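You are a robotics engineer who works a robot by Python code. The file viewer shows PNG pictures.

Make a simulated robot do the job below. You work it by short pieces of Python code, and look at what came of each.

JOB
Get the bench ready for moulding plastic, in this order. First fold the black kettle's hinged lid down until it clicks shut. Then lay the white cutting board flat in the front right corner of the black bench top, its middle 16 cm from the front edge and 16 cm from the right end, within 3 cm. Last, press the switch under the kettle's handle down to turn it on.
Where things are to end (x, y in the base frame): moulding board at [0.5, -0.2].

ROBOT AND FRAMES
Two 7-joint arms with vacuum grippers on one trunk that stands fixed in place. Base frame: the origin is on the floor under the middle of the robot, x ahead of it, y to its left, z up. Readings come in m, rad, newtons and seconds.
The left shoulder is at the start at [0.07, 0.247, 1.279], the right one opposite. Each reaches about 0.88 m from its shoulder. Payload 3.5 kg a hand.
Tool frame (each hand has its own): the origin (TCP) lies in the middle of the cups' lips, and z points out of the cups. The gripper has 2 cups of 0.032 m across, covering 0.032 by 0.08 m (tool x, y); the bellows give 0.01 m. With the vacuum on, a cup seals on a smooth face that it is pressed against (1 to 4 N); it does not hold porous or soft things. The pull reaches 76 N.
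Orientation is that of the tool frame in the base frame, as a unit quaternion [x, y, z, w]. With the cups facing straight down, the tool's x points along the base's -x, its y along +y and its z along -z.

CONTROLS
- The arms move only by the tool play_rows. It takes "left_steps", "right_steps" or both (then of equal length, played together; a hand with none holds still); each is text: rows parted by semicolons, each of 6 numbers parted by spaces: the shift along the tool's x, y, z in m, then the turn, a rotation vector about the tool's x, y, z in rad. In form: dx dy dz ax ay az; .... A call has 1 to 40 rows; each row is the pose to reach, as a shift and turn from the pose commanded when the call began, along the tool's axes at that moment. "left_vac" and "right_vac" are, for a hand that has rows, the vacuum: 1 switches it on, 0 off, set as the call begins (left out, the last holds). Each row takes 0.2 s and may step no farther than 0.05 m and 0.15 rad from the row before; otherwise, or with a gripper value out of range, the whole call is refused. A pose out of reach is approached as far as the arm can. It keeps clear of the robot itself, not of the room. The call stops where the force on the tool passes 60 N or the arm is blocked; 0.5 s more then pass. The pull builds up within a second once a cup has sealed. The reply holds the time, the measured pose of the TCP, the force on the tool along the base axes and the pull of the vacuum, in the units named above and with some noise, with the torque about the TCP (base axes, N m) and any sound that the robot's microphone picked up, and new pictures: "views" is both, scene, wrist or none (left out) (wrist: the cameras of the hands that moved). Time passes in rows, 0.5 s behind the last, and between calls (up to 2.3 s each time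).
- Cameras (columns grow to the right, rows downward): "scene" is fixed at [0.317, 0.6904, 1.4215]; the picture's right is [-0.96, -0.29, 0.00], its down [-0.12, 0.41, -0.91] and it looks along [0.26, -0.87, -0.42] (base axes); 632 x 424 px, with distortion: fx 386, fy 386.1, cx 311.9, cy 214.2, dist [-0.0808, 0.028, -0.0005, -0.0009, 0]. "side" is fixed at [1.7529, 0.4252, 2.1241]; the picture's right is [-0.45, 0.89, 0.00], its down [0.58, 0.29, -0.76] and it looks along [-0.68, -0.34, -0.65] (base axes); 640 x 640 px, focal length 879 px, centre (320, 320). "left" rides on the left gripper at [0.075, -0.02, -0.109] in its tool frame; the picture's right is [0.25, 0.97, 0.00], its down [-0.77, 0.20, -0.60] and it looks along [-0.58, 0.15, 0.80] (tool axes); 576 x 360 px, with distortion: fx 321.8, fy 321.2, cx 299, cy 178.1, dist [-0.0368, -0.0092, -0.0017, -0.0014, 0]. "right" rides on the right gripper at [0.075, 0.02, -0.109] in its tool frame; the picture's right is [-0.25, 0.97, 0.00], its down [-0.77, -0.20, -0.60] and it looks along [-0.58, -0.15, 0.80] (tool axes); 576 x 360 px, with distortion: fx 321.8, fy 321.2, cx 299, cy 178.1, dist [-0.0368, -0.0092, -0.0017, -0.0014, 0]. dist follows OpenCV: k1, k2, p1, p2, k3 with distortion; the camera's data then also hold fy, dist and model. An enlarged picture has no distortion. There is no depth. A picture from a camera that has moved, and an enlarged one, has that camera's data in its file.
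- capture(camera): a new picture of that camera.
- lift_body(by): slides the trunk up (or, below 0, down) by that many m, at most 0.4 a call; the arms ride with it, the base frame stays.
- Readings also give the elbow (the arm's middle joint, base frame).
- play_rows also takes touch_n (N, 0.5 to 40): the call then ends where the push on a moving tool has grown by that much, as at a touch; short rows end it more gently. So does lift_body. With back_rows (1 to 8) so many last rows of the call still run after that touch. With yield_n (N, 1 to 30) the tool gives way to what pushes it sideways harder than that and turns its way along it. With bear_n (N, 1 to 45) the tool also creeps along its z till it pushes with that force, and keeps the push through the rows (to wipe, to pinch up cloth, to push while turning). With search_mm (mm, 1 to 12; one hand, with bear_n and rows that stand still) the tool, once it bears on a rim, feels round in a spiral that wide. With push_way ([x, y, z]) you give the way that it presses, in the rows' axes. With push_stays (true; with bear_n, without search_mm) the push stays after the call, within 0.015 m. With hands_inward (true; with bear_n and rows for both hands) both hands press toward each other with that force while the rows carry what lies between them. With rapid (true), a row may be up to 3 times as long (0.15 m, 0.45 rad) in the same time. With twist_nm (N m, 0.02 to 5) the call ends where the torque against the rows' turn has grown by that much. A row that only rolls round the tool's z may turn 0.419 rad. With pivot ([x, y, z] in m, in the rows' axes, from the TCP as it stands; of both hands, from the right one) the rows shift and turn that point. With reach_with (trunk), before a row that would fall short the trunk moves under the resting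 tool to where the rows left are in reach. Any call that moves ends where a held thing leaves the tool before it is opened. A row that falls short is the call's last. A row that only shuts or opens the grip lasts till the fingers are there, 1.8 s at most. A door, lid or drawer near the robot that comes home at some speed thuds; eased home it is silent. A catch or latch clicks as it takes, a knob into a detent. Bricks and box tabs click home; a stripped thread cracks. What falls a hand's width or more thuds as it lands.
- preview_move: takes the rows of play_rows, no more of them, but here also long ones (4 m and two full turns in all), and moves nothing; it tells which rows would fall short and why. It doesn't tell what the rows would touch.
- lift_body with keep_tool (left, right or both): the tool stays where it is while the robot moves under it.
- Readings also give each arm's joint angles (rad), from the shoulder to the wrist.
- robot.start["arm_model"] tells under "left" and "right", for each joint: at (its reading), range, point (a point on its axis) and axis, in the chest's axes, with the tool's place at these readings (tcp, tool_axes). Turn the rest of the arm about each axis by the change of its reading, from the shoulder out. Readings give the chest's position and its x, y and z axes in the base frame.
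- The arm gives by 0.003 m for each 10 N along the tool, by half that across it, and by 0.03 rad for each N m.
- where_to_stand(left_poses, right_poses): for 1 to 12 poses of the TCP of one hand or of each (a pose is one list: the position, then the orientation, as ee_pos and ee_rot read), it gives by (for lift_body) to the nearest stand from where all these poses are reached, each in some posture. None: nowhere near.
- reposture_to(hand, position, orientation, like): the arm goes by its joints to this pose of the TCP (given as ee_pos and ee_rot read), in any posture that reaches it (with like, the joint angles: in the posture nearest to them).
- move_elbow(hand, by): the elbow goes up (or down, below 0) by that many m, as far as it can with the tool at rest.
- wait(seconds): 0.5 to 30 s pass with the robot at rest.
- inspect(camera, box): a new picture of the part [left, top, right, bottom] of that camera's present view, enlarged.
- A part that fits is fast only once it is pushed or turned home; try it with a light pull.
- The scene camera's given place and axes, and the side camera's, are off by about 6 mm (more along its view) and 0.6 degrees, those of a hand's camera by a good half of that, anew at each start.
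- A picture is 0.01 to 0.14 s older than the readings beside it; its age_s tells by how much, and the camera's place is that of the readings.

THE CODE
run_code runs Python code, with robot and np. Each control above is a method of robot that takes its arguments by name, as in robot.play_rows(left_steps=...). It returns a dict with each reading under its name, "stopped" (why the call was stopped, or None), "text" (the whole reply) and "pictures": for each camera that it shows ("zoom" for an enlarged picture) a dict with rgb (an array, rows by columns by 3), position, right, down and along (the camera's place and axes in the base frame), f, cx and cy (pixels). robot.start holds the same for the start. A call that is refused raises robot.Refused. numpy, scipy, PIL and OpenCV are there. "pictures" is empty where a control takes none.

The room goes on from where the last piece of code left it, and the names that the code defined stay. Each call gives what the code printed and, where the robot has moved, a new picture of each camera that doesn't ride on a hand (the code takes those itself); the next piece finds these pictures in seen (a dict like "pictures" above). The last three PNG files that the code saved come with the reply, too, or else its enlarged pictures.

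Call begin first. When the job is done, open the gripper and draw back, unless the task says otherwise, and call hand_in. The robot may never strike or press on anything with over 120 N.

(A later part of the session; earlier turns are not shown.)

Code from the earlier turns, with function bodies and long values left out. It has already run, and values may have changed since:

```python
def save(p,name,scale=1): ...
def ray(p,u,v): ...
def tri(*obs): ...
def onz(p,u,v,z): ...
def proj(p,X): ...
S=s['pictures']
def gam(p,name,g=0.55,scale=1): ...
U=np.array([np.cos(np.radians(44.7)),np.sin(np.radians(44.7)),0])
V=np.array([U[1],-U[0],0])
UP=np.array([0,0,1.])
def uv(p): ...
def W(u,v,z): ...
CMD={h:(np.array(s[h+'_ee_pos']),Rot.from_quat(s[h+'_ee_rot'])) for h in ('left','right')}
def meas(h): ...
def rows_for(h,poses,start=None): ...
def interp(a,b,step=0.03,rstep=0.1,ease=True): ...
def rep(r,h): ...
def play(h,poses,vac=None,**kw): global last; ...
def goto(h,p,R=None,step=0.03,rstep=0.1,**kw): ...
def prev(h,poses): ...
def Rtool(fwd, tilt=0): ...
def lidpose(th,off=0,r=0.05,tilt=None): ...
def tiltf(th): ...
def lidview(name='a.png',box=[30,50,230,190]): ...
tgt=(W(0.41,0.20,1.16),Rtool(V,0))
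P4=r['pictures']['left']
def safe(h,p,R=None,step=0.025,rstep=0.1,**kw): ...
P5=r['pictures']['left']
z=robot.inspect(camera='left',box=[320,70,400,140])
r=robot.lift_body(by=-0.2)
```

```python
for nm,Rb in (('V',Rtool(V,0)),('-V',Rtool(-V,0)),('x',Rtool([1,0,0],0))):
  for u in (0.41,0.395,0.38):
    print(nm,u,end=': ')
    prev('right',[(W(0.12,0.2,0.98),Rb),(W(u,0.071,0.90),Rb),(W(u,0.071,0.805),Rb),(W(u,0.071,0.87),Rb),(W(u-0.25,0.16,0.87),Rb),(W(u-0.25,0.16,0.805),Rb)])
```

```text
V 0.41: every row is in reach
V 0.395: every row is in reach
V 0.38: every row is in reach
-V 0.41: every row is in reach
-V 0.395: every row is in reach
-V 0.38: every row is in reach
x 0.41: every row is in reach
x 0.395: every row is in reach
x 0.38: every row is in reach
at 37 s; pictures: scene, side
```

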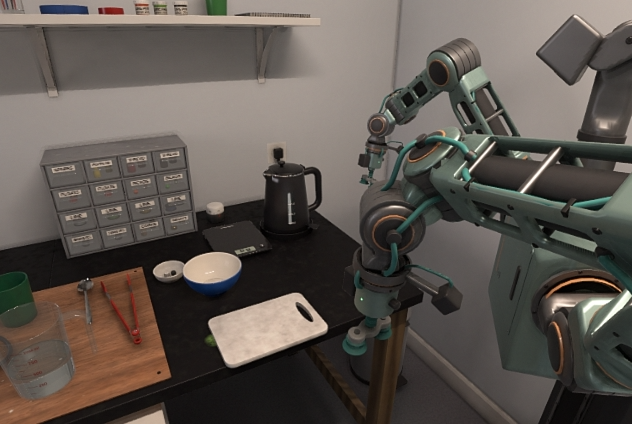

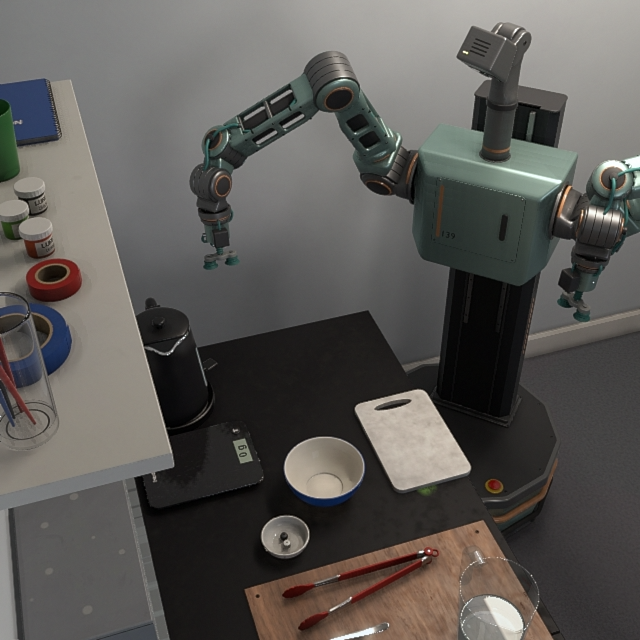

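```python
Rb=Rtool(V,0)
r=safe('right',W(0.12,0.2,0.98),Rb,views='wrist');P6=r['pictures']['right'];gam(P6,'b.png',0.6,2)
r=safe('right',W(0.408,0.071,0.90),Rb,views='wrist');P7=r['pictures']['right'];gam(P7,'a.png',0.8,2)
c=robot.capture(camera='left');P8=c['pictures']['left'];gam(P8,'c.png',0.7,2)
```

```text
t 40.9 stop None pos [ 0.4999 -0.2524  0.9825] uvz [0.1188 0.2011 0.9825] F [-1.1, 0.5, -0.3] T [0.03, 0.01, -0.04] pull 0.1
   > right joints allow a turn about the tool's z of: [2.269, -0.873]
   err 0.0030 0.005 q [ 2.683 -0.211 -0.269  1.946 -0.414 -0.742  0.925] elbow [-0.0068 -0.0225  1.3808]
t 45.2 stop None pos [0.613  0.0422 0.9013] uvz [0.4064 0.0713 0.9013] F [0.1, -0.8, 0.4] T [-0.01, -0.02, -0.01] pull 0.1
   > right joints allow a turn about the tool's z of: [2.793, -0.524]
   err 0.0021 0.000 q [ 2.122 -0.319  0.588  1.077  0.62  -0.956  0.838] elbow [0.1198 0.0151 1.232 ]
at 45 s; pictures: scene, side, b.png, a.png, c.png
```

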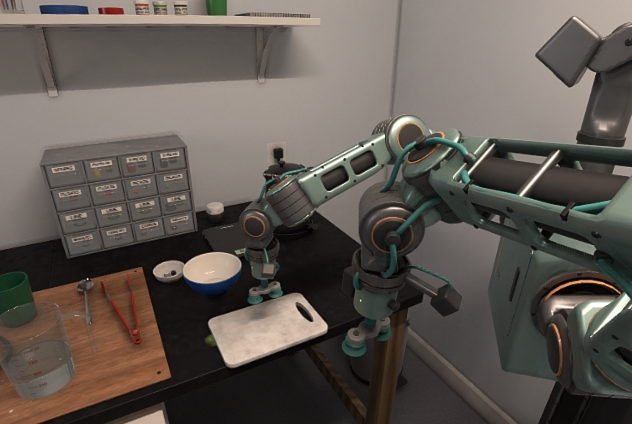

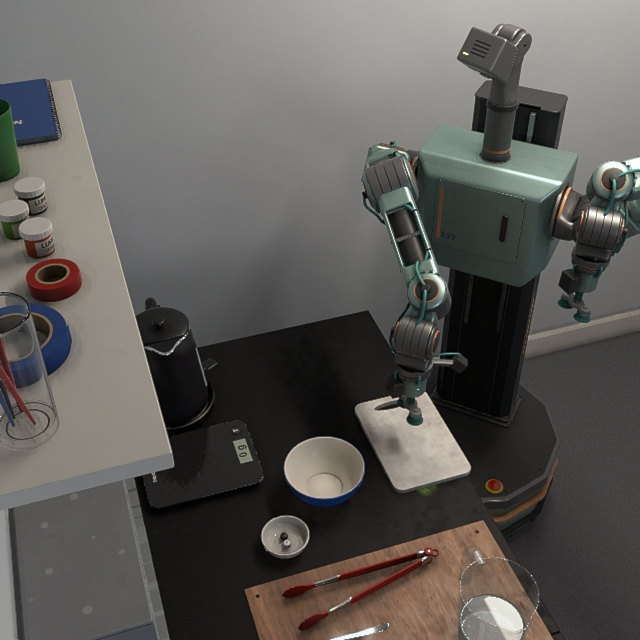

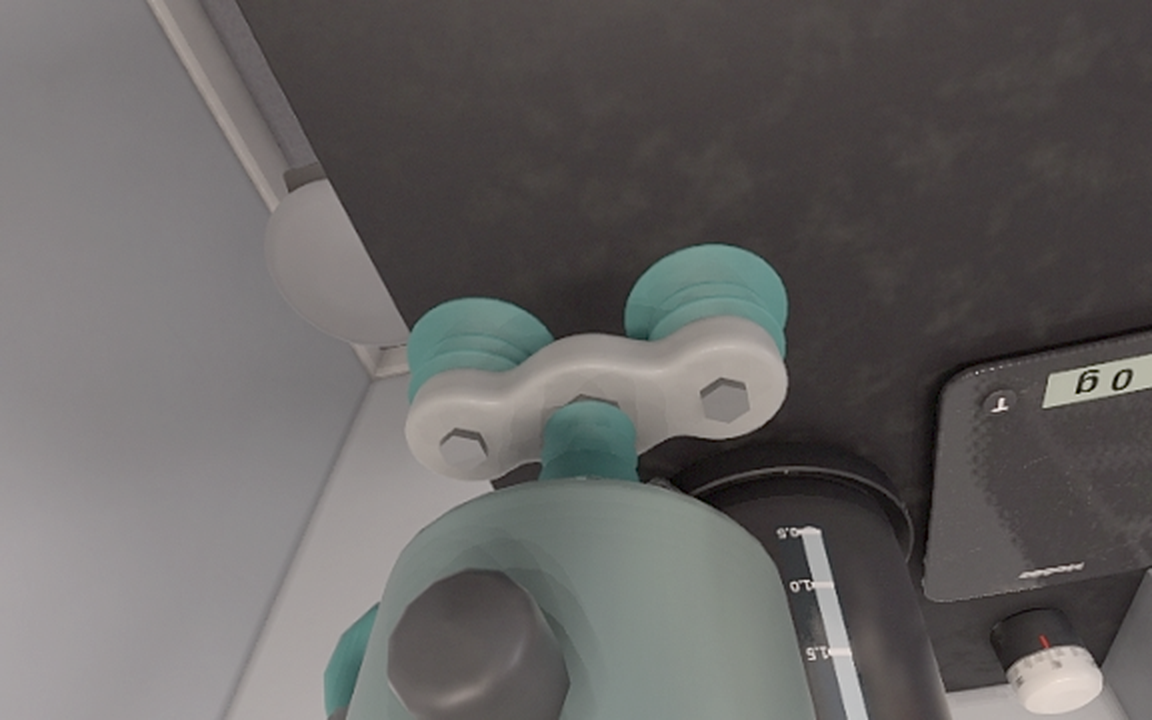

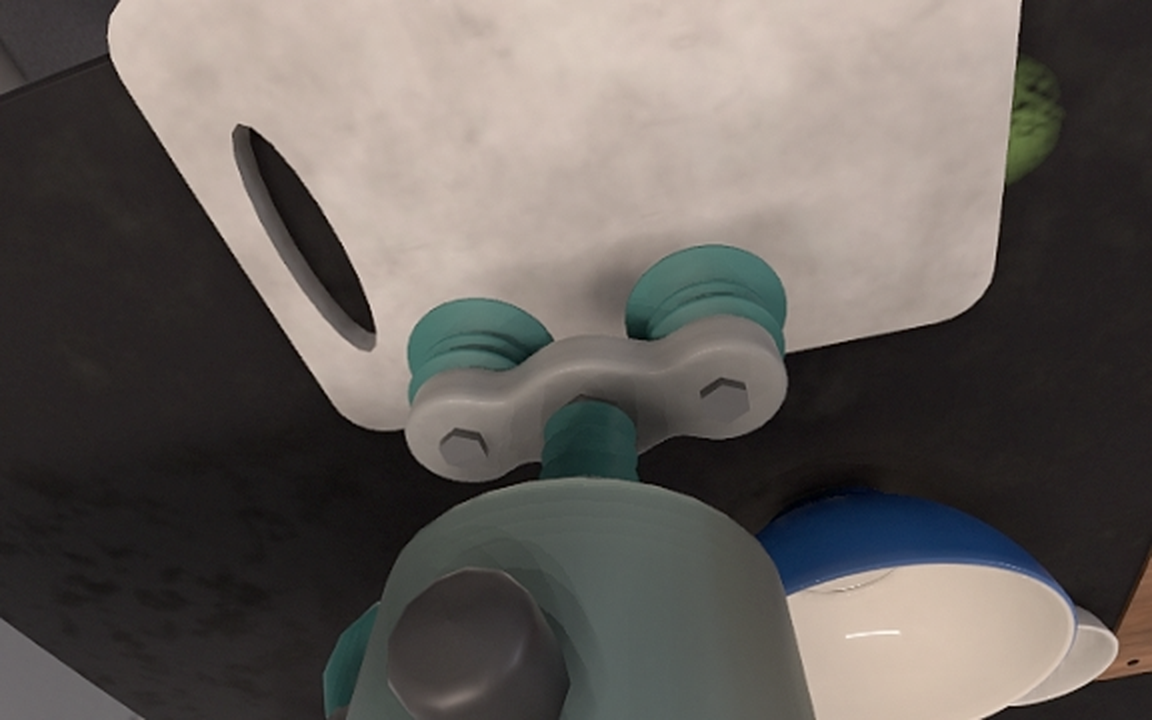

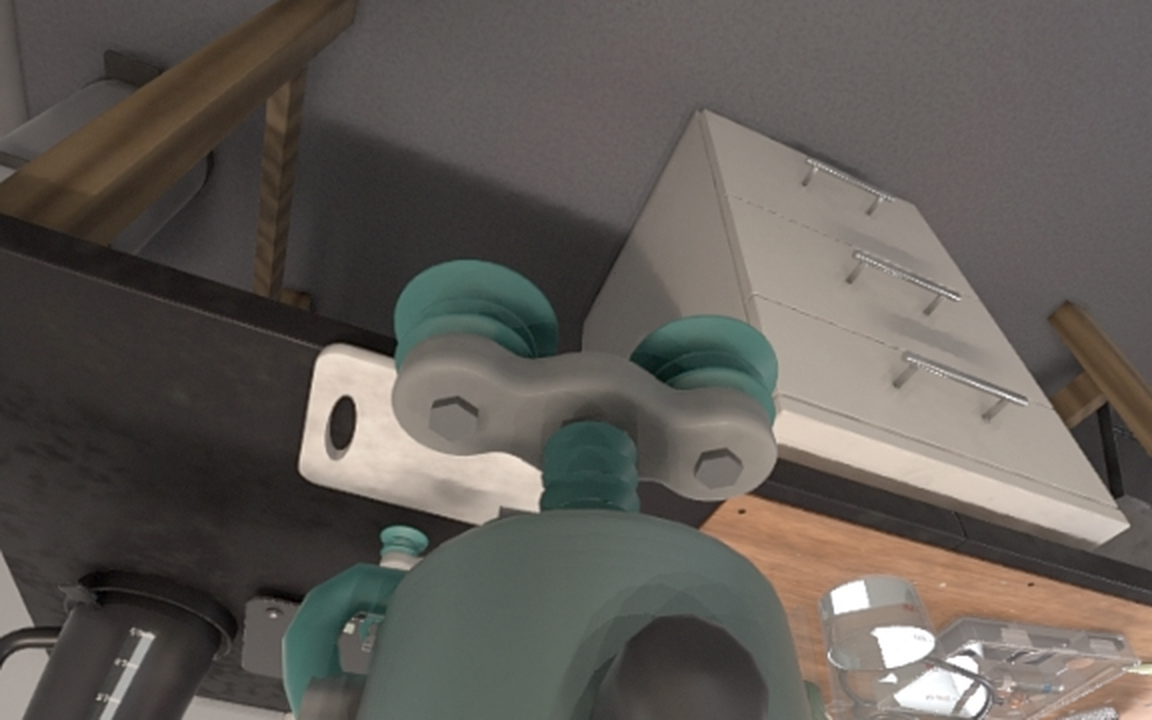

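```python
for z in (0.81,0.82):
    print(z,[uv(onz(P7,u/2,v/2,z)) for u,v in [(120,75),(330,397),(1020,10),(996,260),(900,331),(240,125),(371,350)]])
r=safe('right',W(0.409,0.071,0.845),Rb,step=0.015)
r=goto('right',W(0.409,0.071,0.795),Rb,step=0.003,touch_n=4,views='wrist')
gam(r['pictures']['right'],'a.png',0.8,2)
```

```text
0.81 [array([0.2772, 0.0039, 0.81  ]), array([0.277 , 0.1348, 0.81  ]), array([0.5359, 0.053 , 0.81  ]), array([0.5369, 0.1363, 0.81  ]), array([0.5037, 0.1595, 0.81  ]), array([0.3044, 0.0272, 0.81  ]), array([0.3045, 0.117 , 0.81  ])]
0.82 [array([0.2847, 0.0035, 0.82  ]), array([0.2845, 0.1278, 0.82  ]), array([0.5304, 0.0502, 0.82  ]), array([0.5314, 0.1292, 0.82  ]), array([0.4999, 0.1513, 0.82  ]), array([0.3105, 0.0256, 0.82  ]), array([0.3107, 0.1109, 0.82  ])]
t 46.4 stop None pos [0.6133 0.0444 0.8474] uvz [0.4082 0.0699 0.8474] F [0.7, -0.3, -0.1] T [0.03, 0.03, -0.01] pull 0.0
   > right joints allow a turn about the tool's z of: [2.793, -0.698]
   err 0.0028 0.003 q [ 2.019 -0.33   0.565  1.063  0.6   -0.871  0.848] elbow [0.1323 0.0185 1.1984]
t 49.1 stop stopped in row 11 (right hand): the force on the tool changed by as much as was asked; the commanded pose now lies on the row's line, as far along as the tool got pos [0.614  0.0446 0.8229] uvz [0.4088 0.0703 0.8229] F [-0.2, -0.7, 3.1] T [0.0, 0.01, 0.04] pull 0.1
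   > right joints allow a turn about the tool's z of: [2.793, -0.698]
   > stopped in row 11 (right hand): the force on the tool changed by as much as was asked; the commanded pose now lies on the row's line, as far along as the tool got
   err 0.0279 0.003 q [ 1.97  -0.337  0.552  1.047  0.592 -0.836  0.85 ] elbow [0.1355 0.0215 1.18  ]
at 49 s; pictures: scene, side, a.png
```

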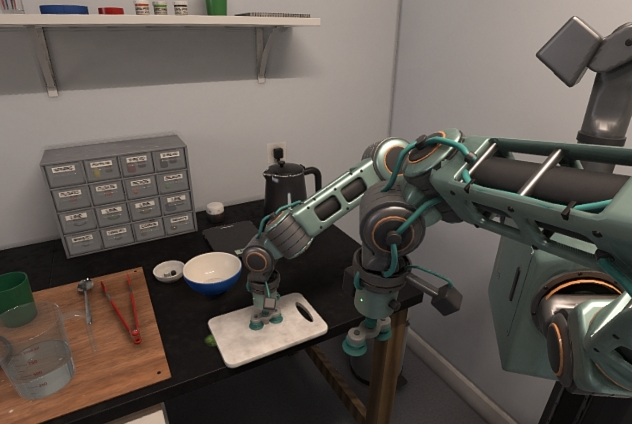

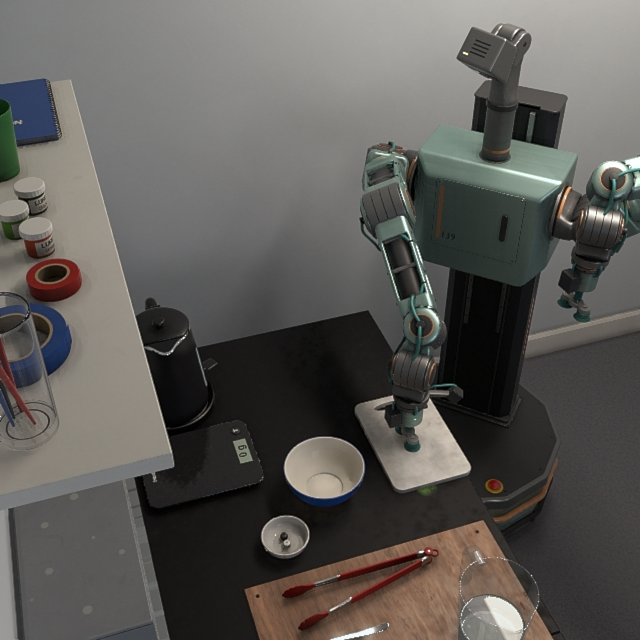

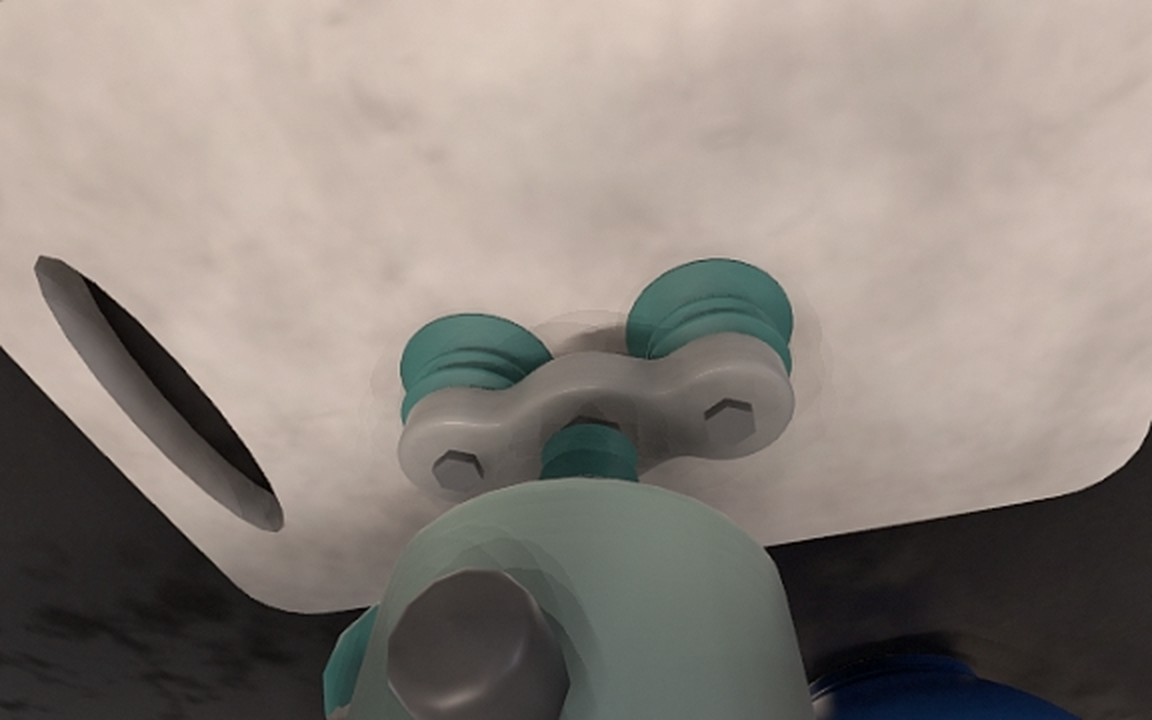

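```python
P9=r['pictures']['right']
print(uv(tri((P7,240/2,125/2),(P9,42/2,256/2))[0]),uv(tri((P7,371/2,350/2),(P9,278/2,530/2))[0]))
grab=CMD['right']
r=play('right',[grab]*6,vac=1)
if r['right_pull']>30:
    r=goto('right',grab[0]+UP*0.035,Rb,step=0.005,views='wrist')
    gam(r['pictures']['right'],'a.png',0.8,2)
    z=robot.inspect(camera='scene',box=[190,250,350,380]);gam(z['pictures']['zoom'],'b.png',0.8)
```

```text
[0.3156 0.0243 0.8283] [0.3157 0.1058 0.8283]
t 50.7 stop None pos [0.6135 0.0445 0.8228] uvz [0.4084 0.07   0.8228] F [0.1, 0.1, 2.1] T [-0.04, 0.0, 0.03] pull 76.0
   > right joints allow a turn about the tool's z of: [2.793, -0.698]
   err 0.0005 0.002 q [ 1.97  -0.337  0.553  1.049  0.592 -0.834  0.852] elbow [0.1355 0.0215 1.18  ]
t 52.7 stop None pos [0.6127 0.0433 0.8565] uvz [0.407  0.0703 0.8565] F [-0.3, 0.4, -4.1] T [-0.02, -0.02, 0.0] pull 76.1
   > right joints allow a turn about the tool's z of: [2.793, -0.524]
   err 0.0023 0.002 q [ 2.039 -0.328  0.572  1.07   0.604 -0.88   0.848] elbow [0.1285 0.0212 1.2018]
at 53 s; pictures: scene, side, a.png, b.png
```

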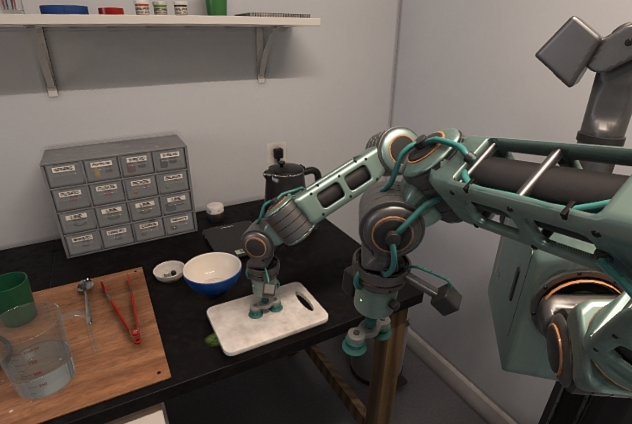

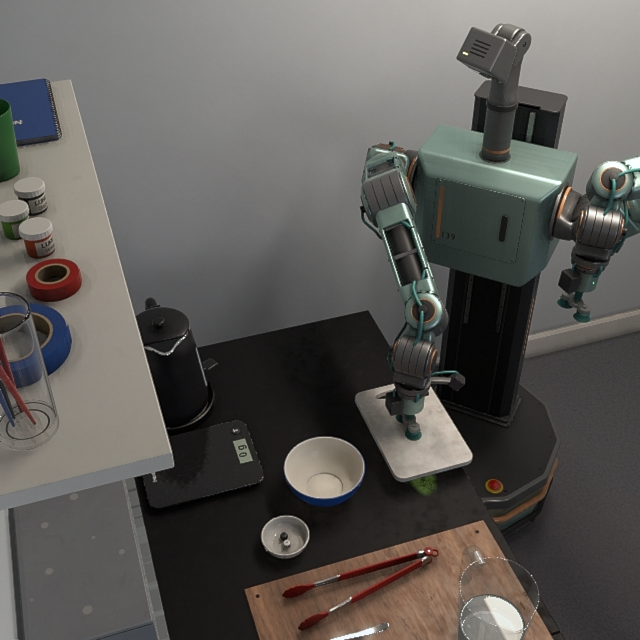

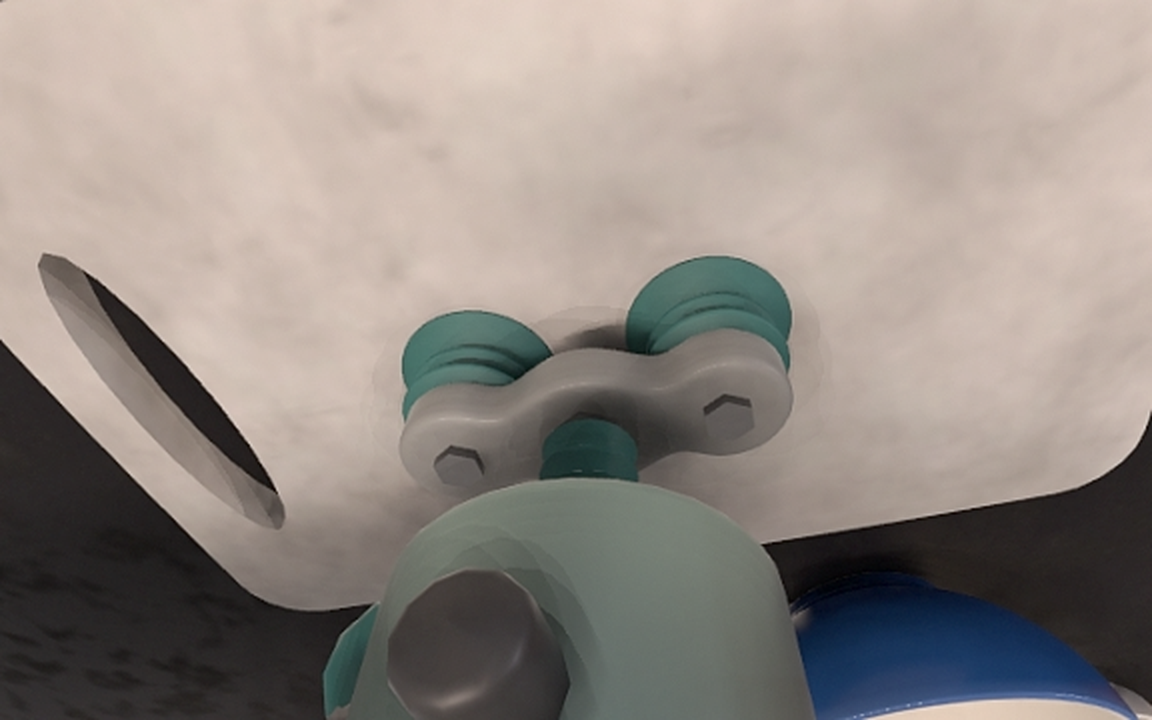

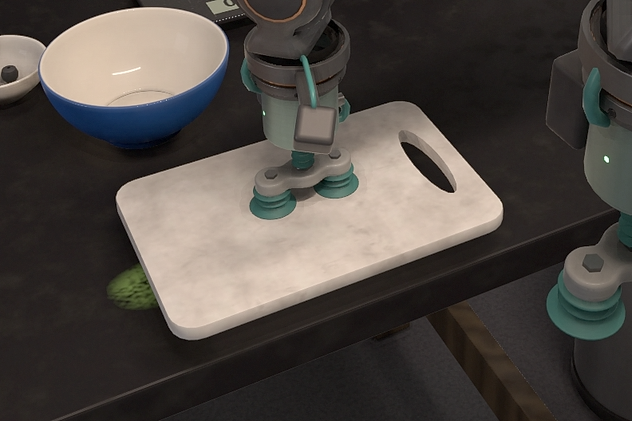

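```python
for z in (0.812,0.816):
    print('end',[uv(onz(P6,u/2,v/2,z)) for u,v in [(237,0),(408,328)]],'front',[uv(onz(P7,u/2,v/2,z)) for u,v in [(0,97),(105,57)]])
print('board',[uv(onz(P7,u/2,v/2,0.828)) for u,v in [(120,75),(330,397),(1020,10),(996,260),(900,331)]])
print('target',uv([0.5,-0.2,0]))
r=safe('right',W(0.25,0.10,0.865),Rb,step=0.015)
r=safe('right',W(0.158,0.168,0.855),Rb,step=0.012,views='wrist')
gam(r['pictures']['right'],'a.png',0.7,2)
```

```text
end [array([-0.0082,  0.125 ,  0.812 ]), array([-0.0091,  0.2857,  0.812 ])] front [array([ 0.2371, -0.0019,  0.812 ]), array([ 0.2776, -0.0018,  0.812 ])]
end [array([-0.0061,  0.125 ,  0.816 ]), array([-0.007 ,  0.2834,  0.816 ])] front [array([ 0.2409, -0.002 ,  0.816 ]), array([ 0.2806, -0.0019,  0.816 ])]
board [array([0.2907, 0.0031, 0.828 ]), array([0.2905, 0.1222, 0.828 ]), array([0.5261, 0.0479, 0.828 ]), array([0.527 , 0.1236, 0.828 ]), array([0.4968, 0.1447, 0.828 ])]
target [0.1557 0.1639 0.    ]
t 55.3 stop None pos [ 0.5213 -0.087   0.8624] uvz [0.2503 0.0986 0.8624] F [0.4, 0.3, -3.2] T [-0.02, -0.03, -0.02] pull 75.3
   > right joints allow a turn about the tool's z of: [2.269, -2.967]
   err 0.0030 0.004 q [ 2.269  0.044  0.63   1.778  0.581 -0.525  0.881] elbow [0.0228 0.0949 1.2851]
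t 57.8 stop None pos [ 0.5034 -0.2015  0.8536] uvz [0.1571 0.1674 0.8536] F [-0.5, 0.2, -4.3] T [-0.01, 0.0, -0.05] pull 75.5
   > right joints allow a turn about the tool's z of: [2.443, -4.014]
   err 0.0018 0.004 q [ 2.334  0.253  0.459  1.946  0.546 -0.424  0.709] elbow [-0.0475  0.139   1.3002]
at 58 s; pictures: scene, side, a.png
```

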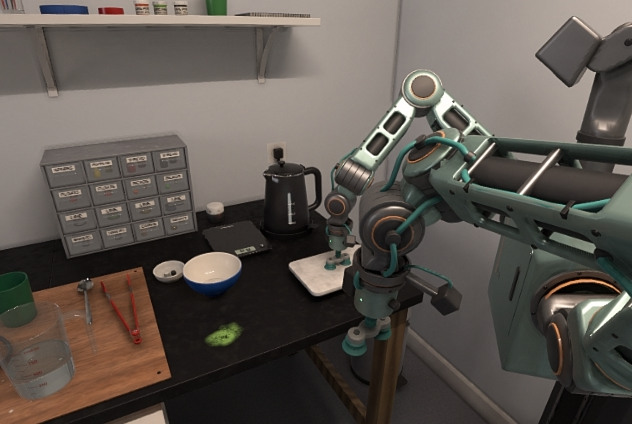

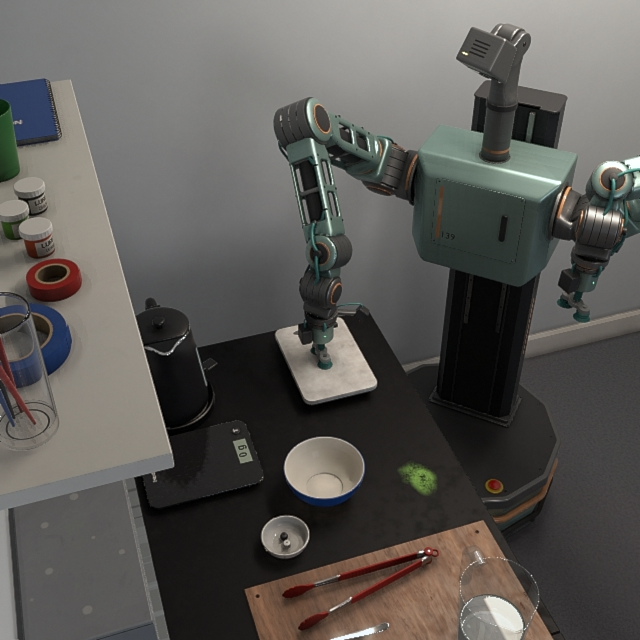

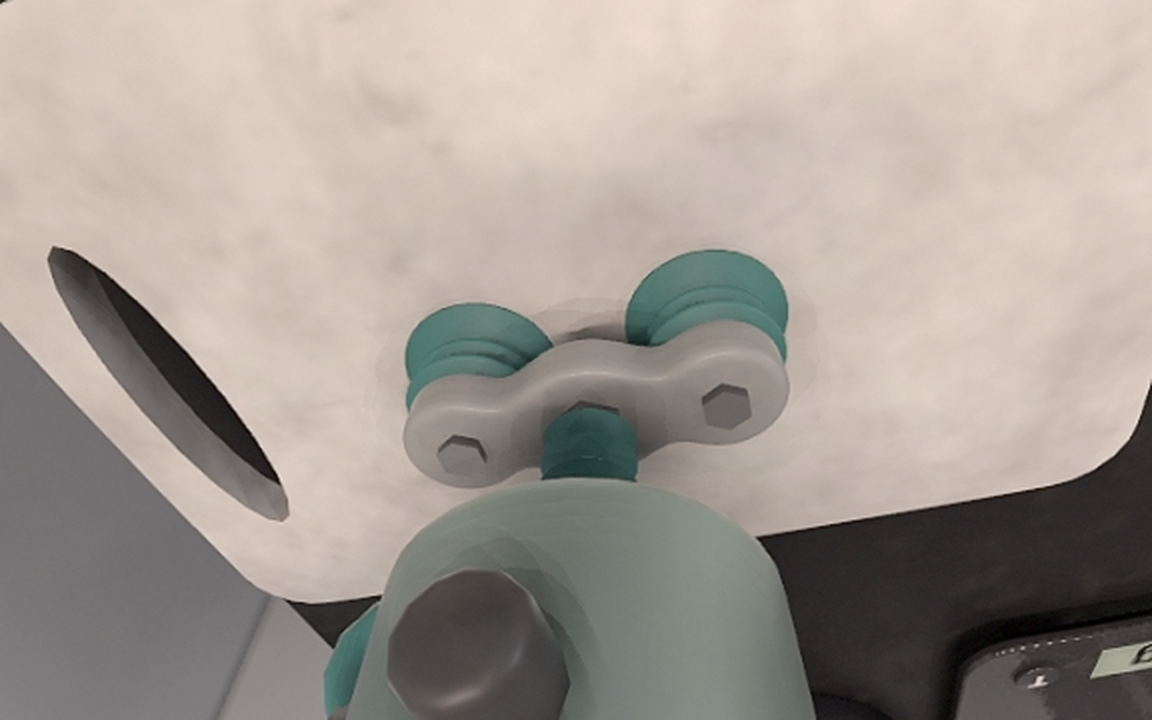

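```python
r=goto('right',W(0.155,0.166,0.838),Rb,step=0.005)
r=goto('right',W(0.155,0.166,0.812),Rb,step=0.002,touch_n=6)
r=robot.wait(seconds=0.6);last=r;rep(r,'right')
```

```text
t 59.1 stop None pos [ 0.5007 -0.203   0.8359] uvz [0.1541 0.1666 0.8359] F [-0.2, 0.3, -4.0] T [-0.03, -0.02, 0.05] pull 75.4
   > right joints allow a turn about the tool's z of: [2.443, -4.014]
   err 0.0024 0.002 q [ 2.299  0.251  0.45   1.953  0.536 -0.38   0.712] elbow [-0.0398  0.1442  1.2888]
t 60.9 stop stopped in row 7 (right hand): the force on the tool changed by as much as was asked; the commanded pose now lies on the row's line, as far along as the tool got pos [ 0.5012 -0.2024  0.827 ] uvz [0.1549 0.1665 0.827 ] F [1.0, 0.3, -3.4] T [-0.01, 0.03, -0.04] pull 75.6
   > right joints allow a turn about the tool's z of: [2.443, -4.014]
   > stopped in row 7 (right hand): the force on the tool changed by as much as was asked; the commanded pose now lies on the row's line, as far along as the tool got
   err 0.0150 0.003 q [ 2.279  0.25   0.447  1.946  0.529 -0.367  0.712] elbow [-0.036   0.1497  1.2804]
t 61.5 stop None pos [ 0.5012 -0.2024  0.8271] uvz [0.1549 0.1665 0.8271] F [-0.7, 0.2, -1.4] T [0.02, -0.01, -0.02] pull 74.6
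at 62 s; pictures: scene, side
```

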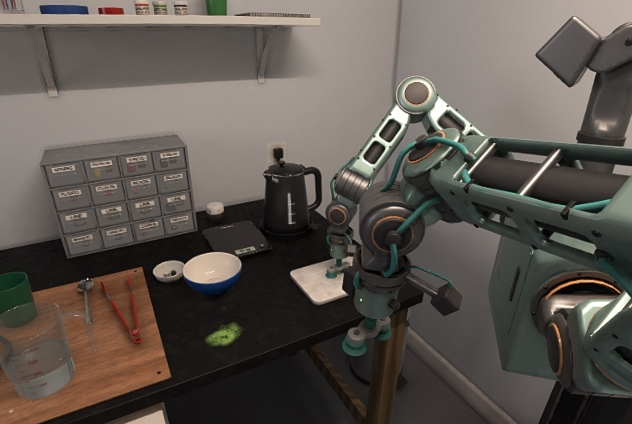

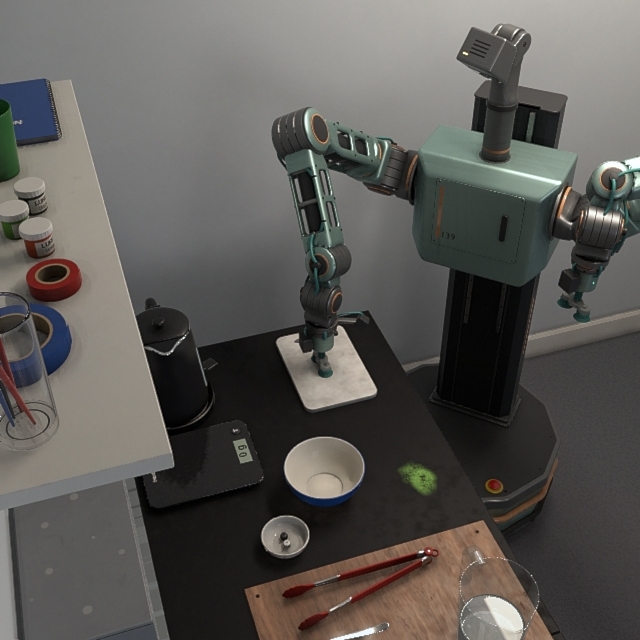

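```python
r=goto('right',W(0.155,0.166,0.8245),Rb,step=0.001)
r=play('right',[CMD['right']]*6,vac=0)
if r['right_pull']<1:
    r=goto('right',W(0.155,0.166,0.85),Rb,step=0.005)
    r=safe('right',W(0.155,0.14,1.0),Rb,step=0.02,views='wrist')
    P10=r['pictures']['right'];gam(P10,'a.png',0.7,2)
```

```text
t 62.3 stop None pos [ 0.5012 -0.2024  0.8271] uvz [0.1549 0.1665 0.8271] F [-0.2, -1.1, 1.6] T [0.0, 0.02, -0.03] pull 76.0
   > right joints allow a turn about the tool's z of: [2.443, -4.014]
   err 0.0026 0.003 q [ 2.278  0.248  0.447  1.946  0.529 -0.367  0.71 ] elbow [-0.0332  0.1482  1.2849]
t 64.2 stop None pos [ 0.5014 -0.2024  0.8248] uvz [0.155  0.1666 0.8248] F [0.9, 0.0, 1.0] T [-0.01, 0.01, 0.03] pull 0.0
   > right joints allow a turn about the tool's z of: [2.443, -4.014]
   err 0.0007 0.004 q [ 2.272  0.246  0.447  1.943  0.529 -0.368  0.71 ] elbow [-0.0319  0.1461  1.2837]
t 65.8 stop None pos [ 0.5    -0.2019  0.851 ] uvz [0.1544 0.1653 0.851 ] F [0.3, 0.7, 0.6] T [0.0, 0.01, 0.03] pull 0.0
   > right joints allow a turn about the tool's z of: [2.443, -4.014]
   err 0.0014 0.002 q [ 2.334  0.253  0.454  1.957  0.541 -0.417  0.712] elbow [-0.044   0.1417  1.2992]
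t 67.8 stop None pos [ 0.4815 -0.1824  0.9997] uvz [0.1549 0.1384 0.9997] F [-0.2, -0.1, 0.0] T [0.01, 0.01, 0.02] pull 0.0
   > right joints allow a turn about the tool's z of: [2.443, -4.014]
   err 0.0016 0.002 q [ 2.66   0.251  0.532  1.962  0.621 -0.756  0.733] elbow [-0.101   0.0782  1.3758]
at 68 s; pictures: scene, side, a.png
```

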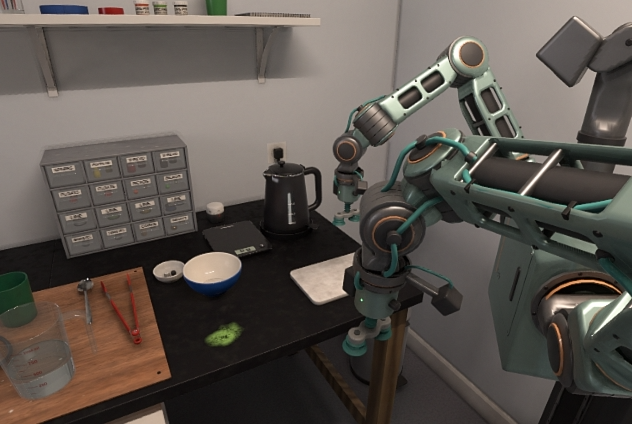

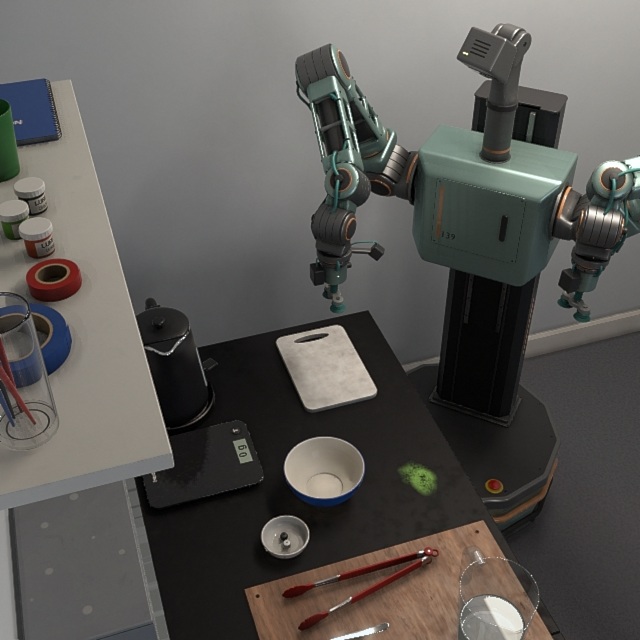

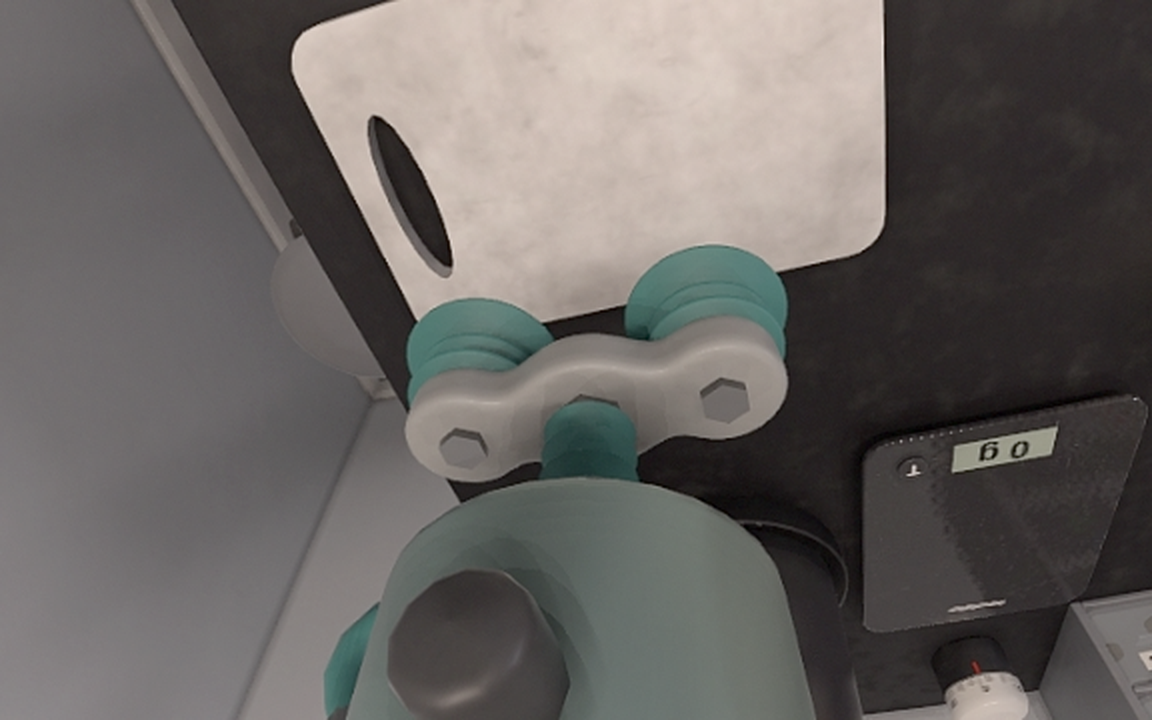

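```python
e=[uv(onz(P10,u/2,v/2,0.828)) for u,v in [(350,190),(884,100),(360,10),(820,263)]]
cu,cv=(e[0][0]+e[1][0])/2,(e[2][1]+e[3][1])/2
print(e,'centre uv',cu,cv,'xy',W(cu,cv,0),'end edge',uv(onz(P10,170/2,0,0.816)))
x,er=tri((P4,141/2,215/2),(P5,139/2,440/2),(S['left'],65/2,123/2));print('switch',uv(x),er)
K=W(0.168,0.5,0);SW=W(0.11,0.402,0.858)
rad=(SW-K)*[1,1,0];rad/=np.linalg.norm(rad);tan=np.cross(UP,rad)
for nm,f in (('A',-tan),('B',tan)):
    print(nm,f@U,f@V,end=' ');prev('right',[(SW+0.07*rad+0.14*UP,Rtool(f)),(SW+0.024*rad+0.06*UP,Rtool(f)),(SW+0.024*rad-0.025*UP,Rtool(f))])
```

```text
[array([0.0349, 0.1476, 0.828 ]), array([0.2727, 0.1675, 0.828 ]), array([0.0736, 0.0807, 0.828 ]), array([0.2416, 0.2404, 0.828 ])] centre uv 0.15380545498405257 0.16055307141287015 xy [ 0.4963 -0.1989  0.    ] end edge [-0.005   0.0563  0.816 ]
switch [0.1054 0.4043 0.8607] [0.002, 0.0004, 0.0025]
A 0.8605766828239989 -0.5093208939162446 every row is in reach
B -0.8605766828239989 0.5093208939162446 every row is in reach
at 68 s; pictures: scene, side
```

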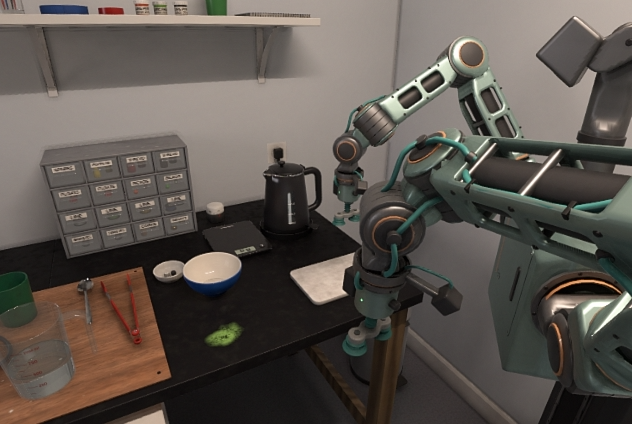

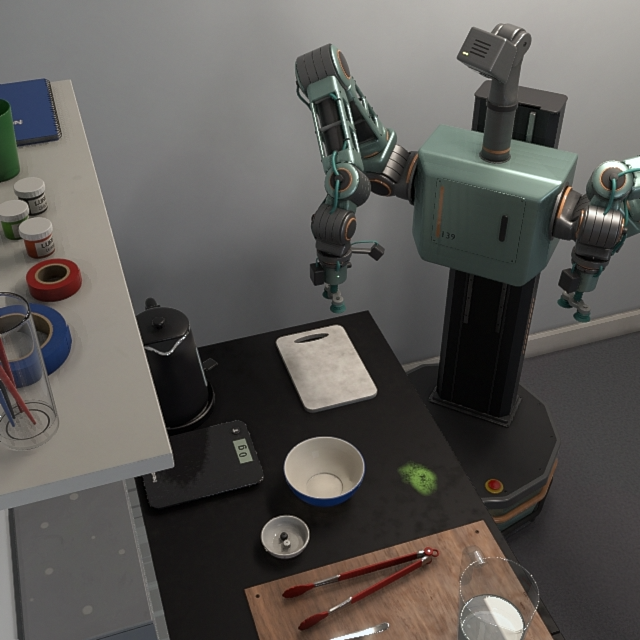

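```python
Rs=Rtool(tan)
r=safe('right',SW+0.085*rad+0.12*UP,Rs,step=0.02,views='wrist');Q1=r['pictures']['right'];gam(Q1,'a.png',0.55,2)
r=safe('right',SW+0.05*rad+0.06*UP,Rs,step=0.012,views='wrist');Q2=r['pictures']['right'];gam(Q2,'b.png',0.55,2)
z=robot.inspect(camera='scene',box=[250,140,370,250]);gam(z['pictures']['zoom'],'c.png',0.6,1.6)
```

```text
t 70.6 stop None pos [ 0.5521 -0.3804  0.9781] uvz [0.0659 0.3288 0.9781] F [0.8, 0.1, 0.1] T [0.0, -0.04, 0.01] pull 0.1
   > right joints allow a turn about the tool's z of: [2.094, -5.061]
   err 0.0009 0.004 q [ 2.532  0.466  0.271  1.621  0.805 -0.792  1.161] elbow [-0.1428  0.1494  1.3258]
t 72.2 stop None pos [ 0.5861 -0.3892  0.9182] uvz [0.0838 0.359  0.9182] F [0.2, -0.2, -0.7] T [0.02, 0.02, -0.01] pull 0.1
   > right joints allow a turn about the tool's z of: [2.094, -5.236]
   err 0.0007 0.003 q [ 2.351  0.459  0.278  1.499  0.733 -0.742  1.155] elbow [-0.11    0.1807  1.2859]
at 72 s; pictures: scene, side, a.png, b.png, c.png
```

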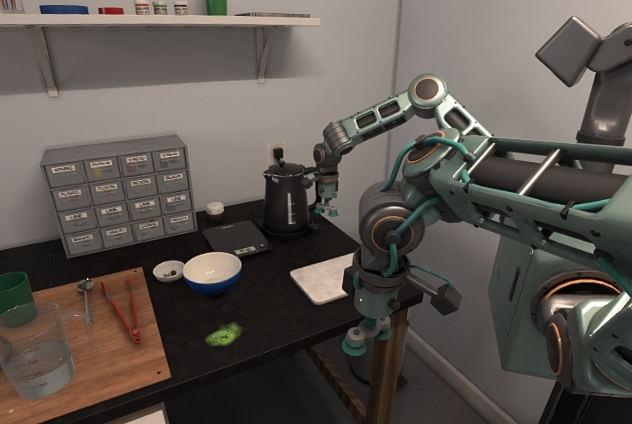

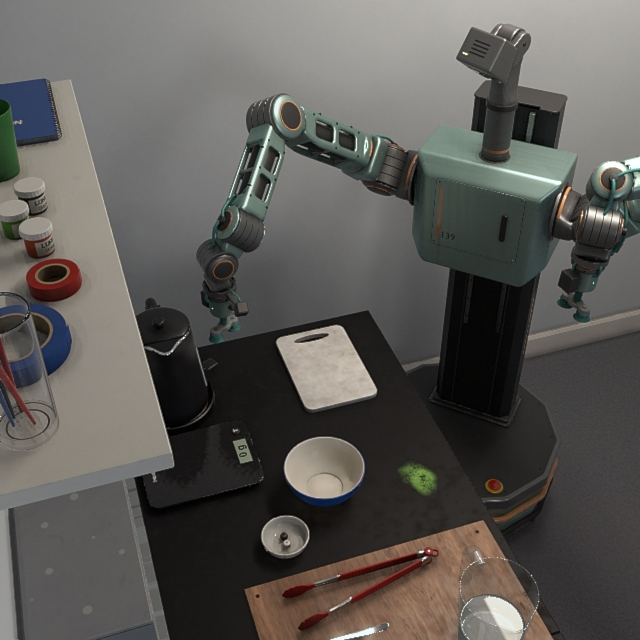

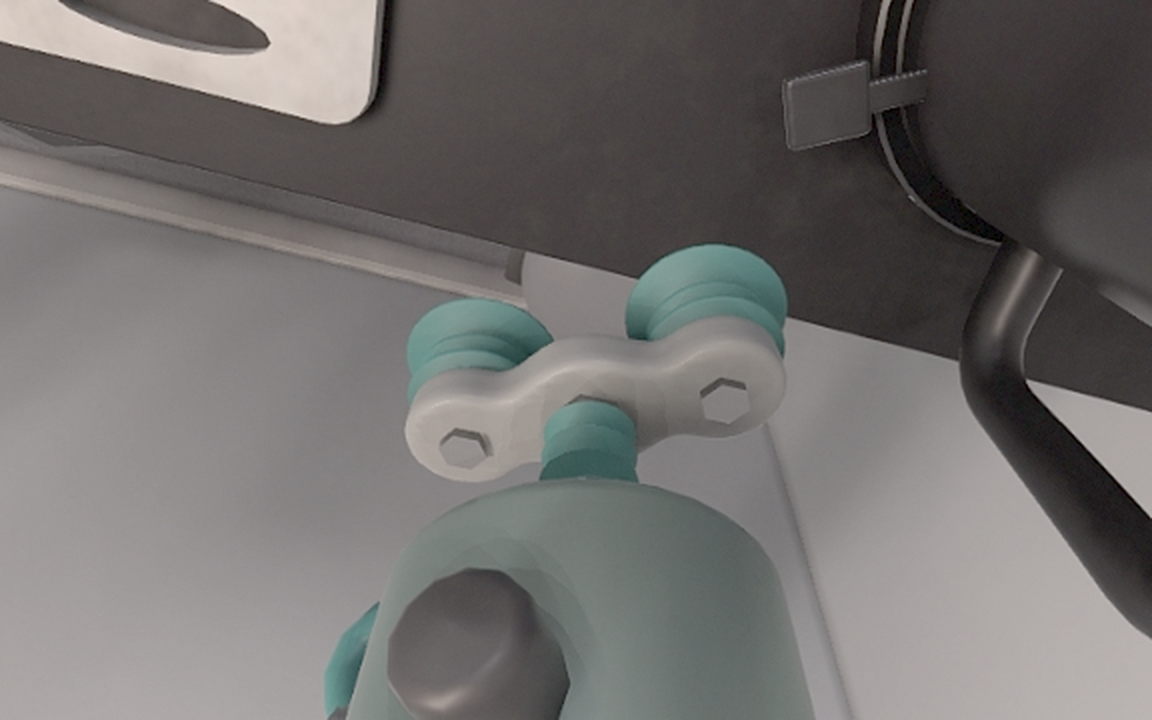

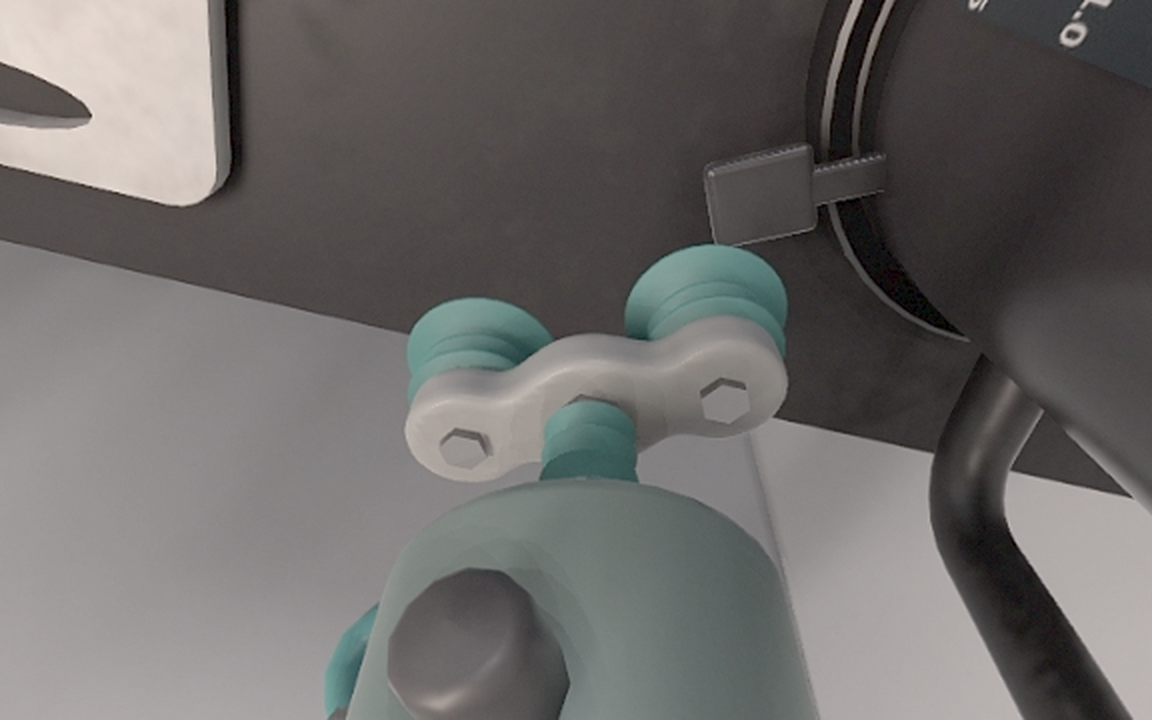

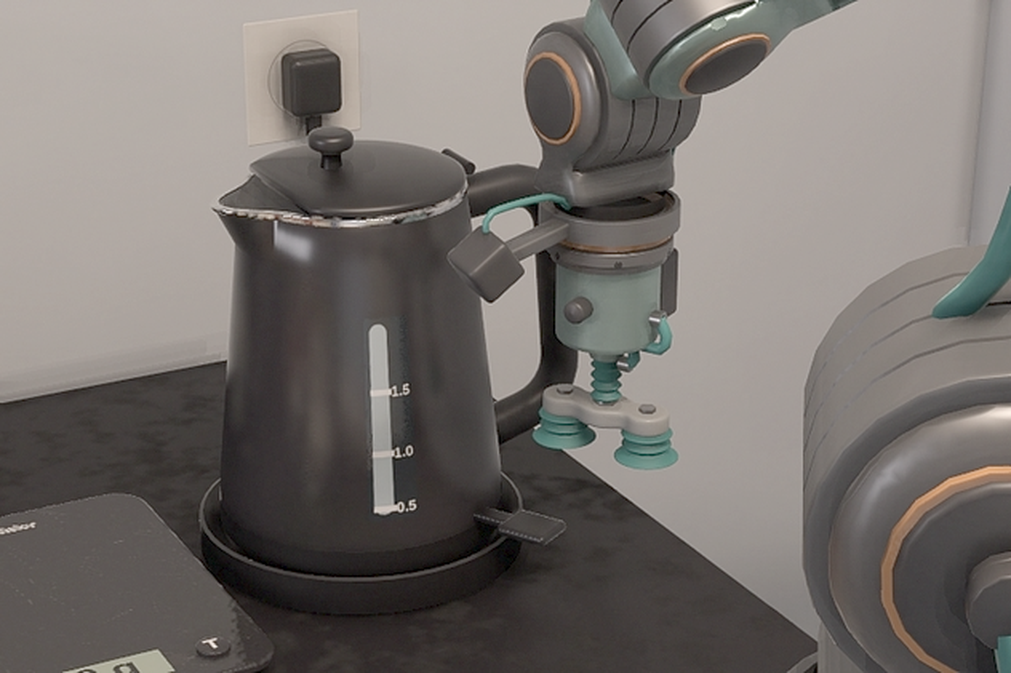

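```python
prs=[((786,84),(708,171)),((866,63),(810,147)),((871,132),(817,229)),((790,150),(717,247)),((926,87),(885,173))]
pts=[]
for a,b in prs:
    x,er=tri((Q1,a[0]/2,a[1]/2),(Q2,b[0]/2,b[1]/2));pts.append(x);print(uv(x),er,'rad/tan',(x-SW)@rad,(x-SW)@tan)
PC=np.mean(pts[:4],0);print('paddle',uv(PC))
for zz in (0.858,0.862): print(uv(onz(Q2,763/2,198/2,zz)))
```

```text
[0.0991 0.3903 0.839 ] [0.001, 0.001] rad/tan 0.01558972700844197 0.0033980105206571683
[0.1133 0.4183 0.8329] [0.0003, 0.0003] rad/tan -0.015739950250897833 0.005470936366448817
[0.0926 0.4287 0.8421] [0.0004, 0.0004] rad/tan -0.014098690700211317 0.028506551665461913
[0.0776 0.4016 0.8417] [0.0009, 0.0009] rad/tan 0.016847628726447128 0.027733136951461134
[0.112  0.4462 0.8302] [0.0004, 0.0004] rad/tan -0.039083680731377905 0.020788948033566807
paddle [0.0957 0.4097 0.8389]
[0.1028 0.4017 0.858 ]
[0.1041 0.4002 0.862 ]
at 72 s; pictures: none, as the robot has not moved
```

```python
x,er=tri((Q2,763/2,198/2),(Q1,828/2,107/2),(P4,141/2,215/2),(P5,139/2,440/2),(S['left'],65/2,123/2));print(uv(x),er)
PC=onz(Q2,763/2,198/2,x[2]);print(uv(PC))
r=safe('right',PC+0.026*rad+0.022*UP,Rs,step=0.008,views='wrist');Q3=r['pictures']['right'];gam(Q3,'b.png',0.55,2)
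def swview(n='c.png'):
    z=robot.inspect(camera='scene',box=[270,185,350,245]);gam(z['pictures']['zoom'],n,0.55,1.6)
swview()
z=robot.inspect(camera='side',box=[160,310,260,410]);gam(z['pictures']['zoom'],'a.png',0.55,1.2)
```

```text
[0.1043 0.4021 0.8619] [0.0018, 0.0048, 0.0036, 0.0022, 0.0021]
[0.1041 0.4002 0.8619]
t 73.6 stop None pos [ 0.6037 -0.3984  0.8844] uvz [0.0899 0.3779 0.8844] F [0.2, 0.1, 0.7] T [0.03, 0.0, 0.01] pull 0.1
   > right joints allow a turn about the tool's z of: [2.269, -5.236]
   err 0.0011 0.006 q [ 2.248  0.452  0.278  1.41   0.693 -0.731  1.143] elbow [-0.0959  0.1889  1.2557]
at 74 s; pictures: scene, side, b.png, c.png, a.png
```

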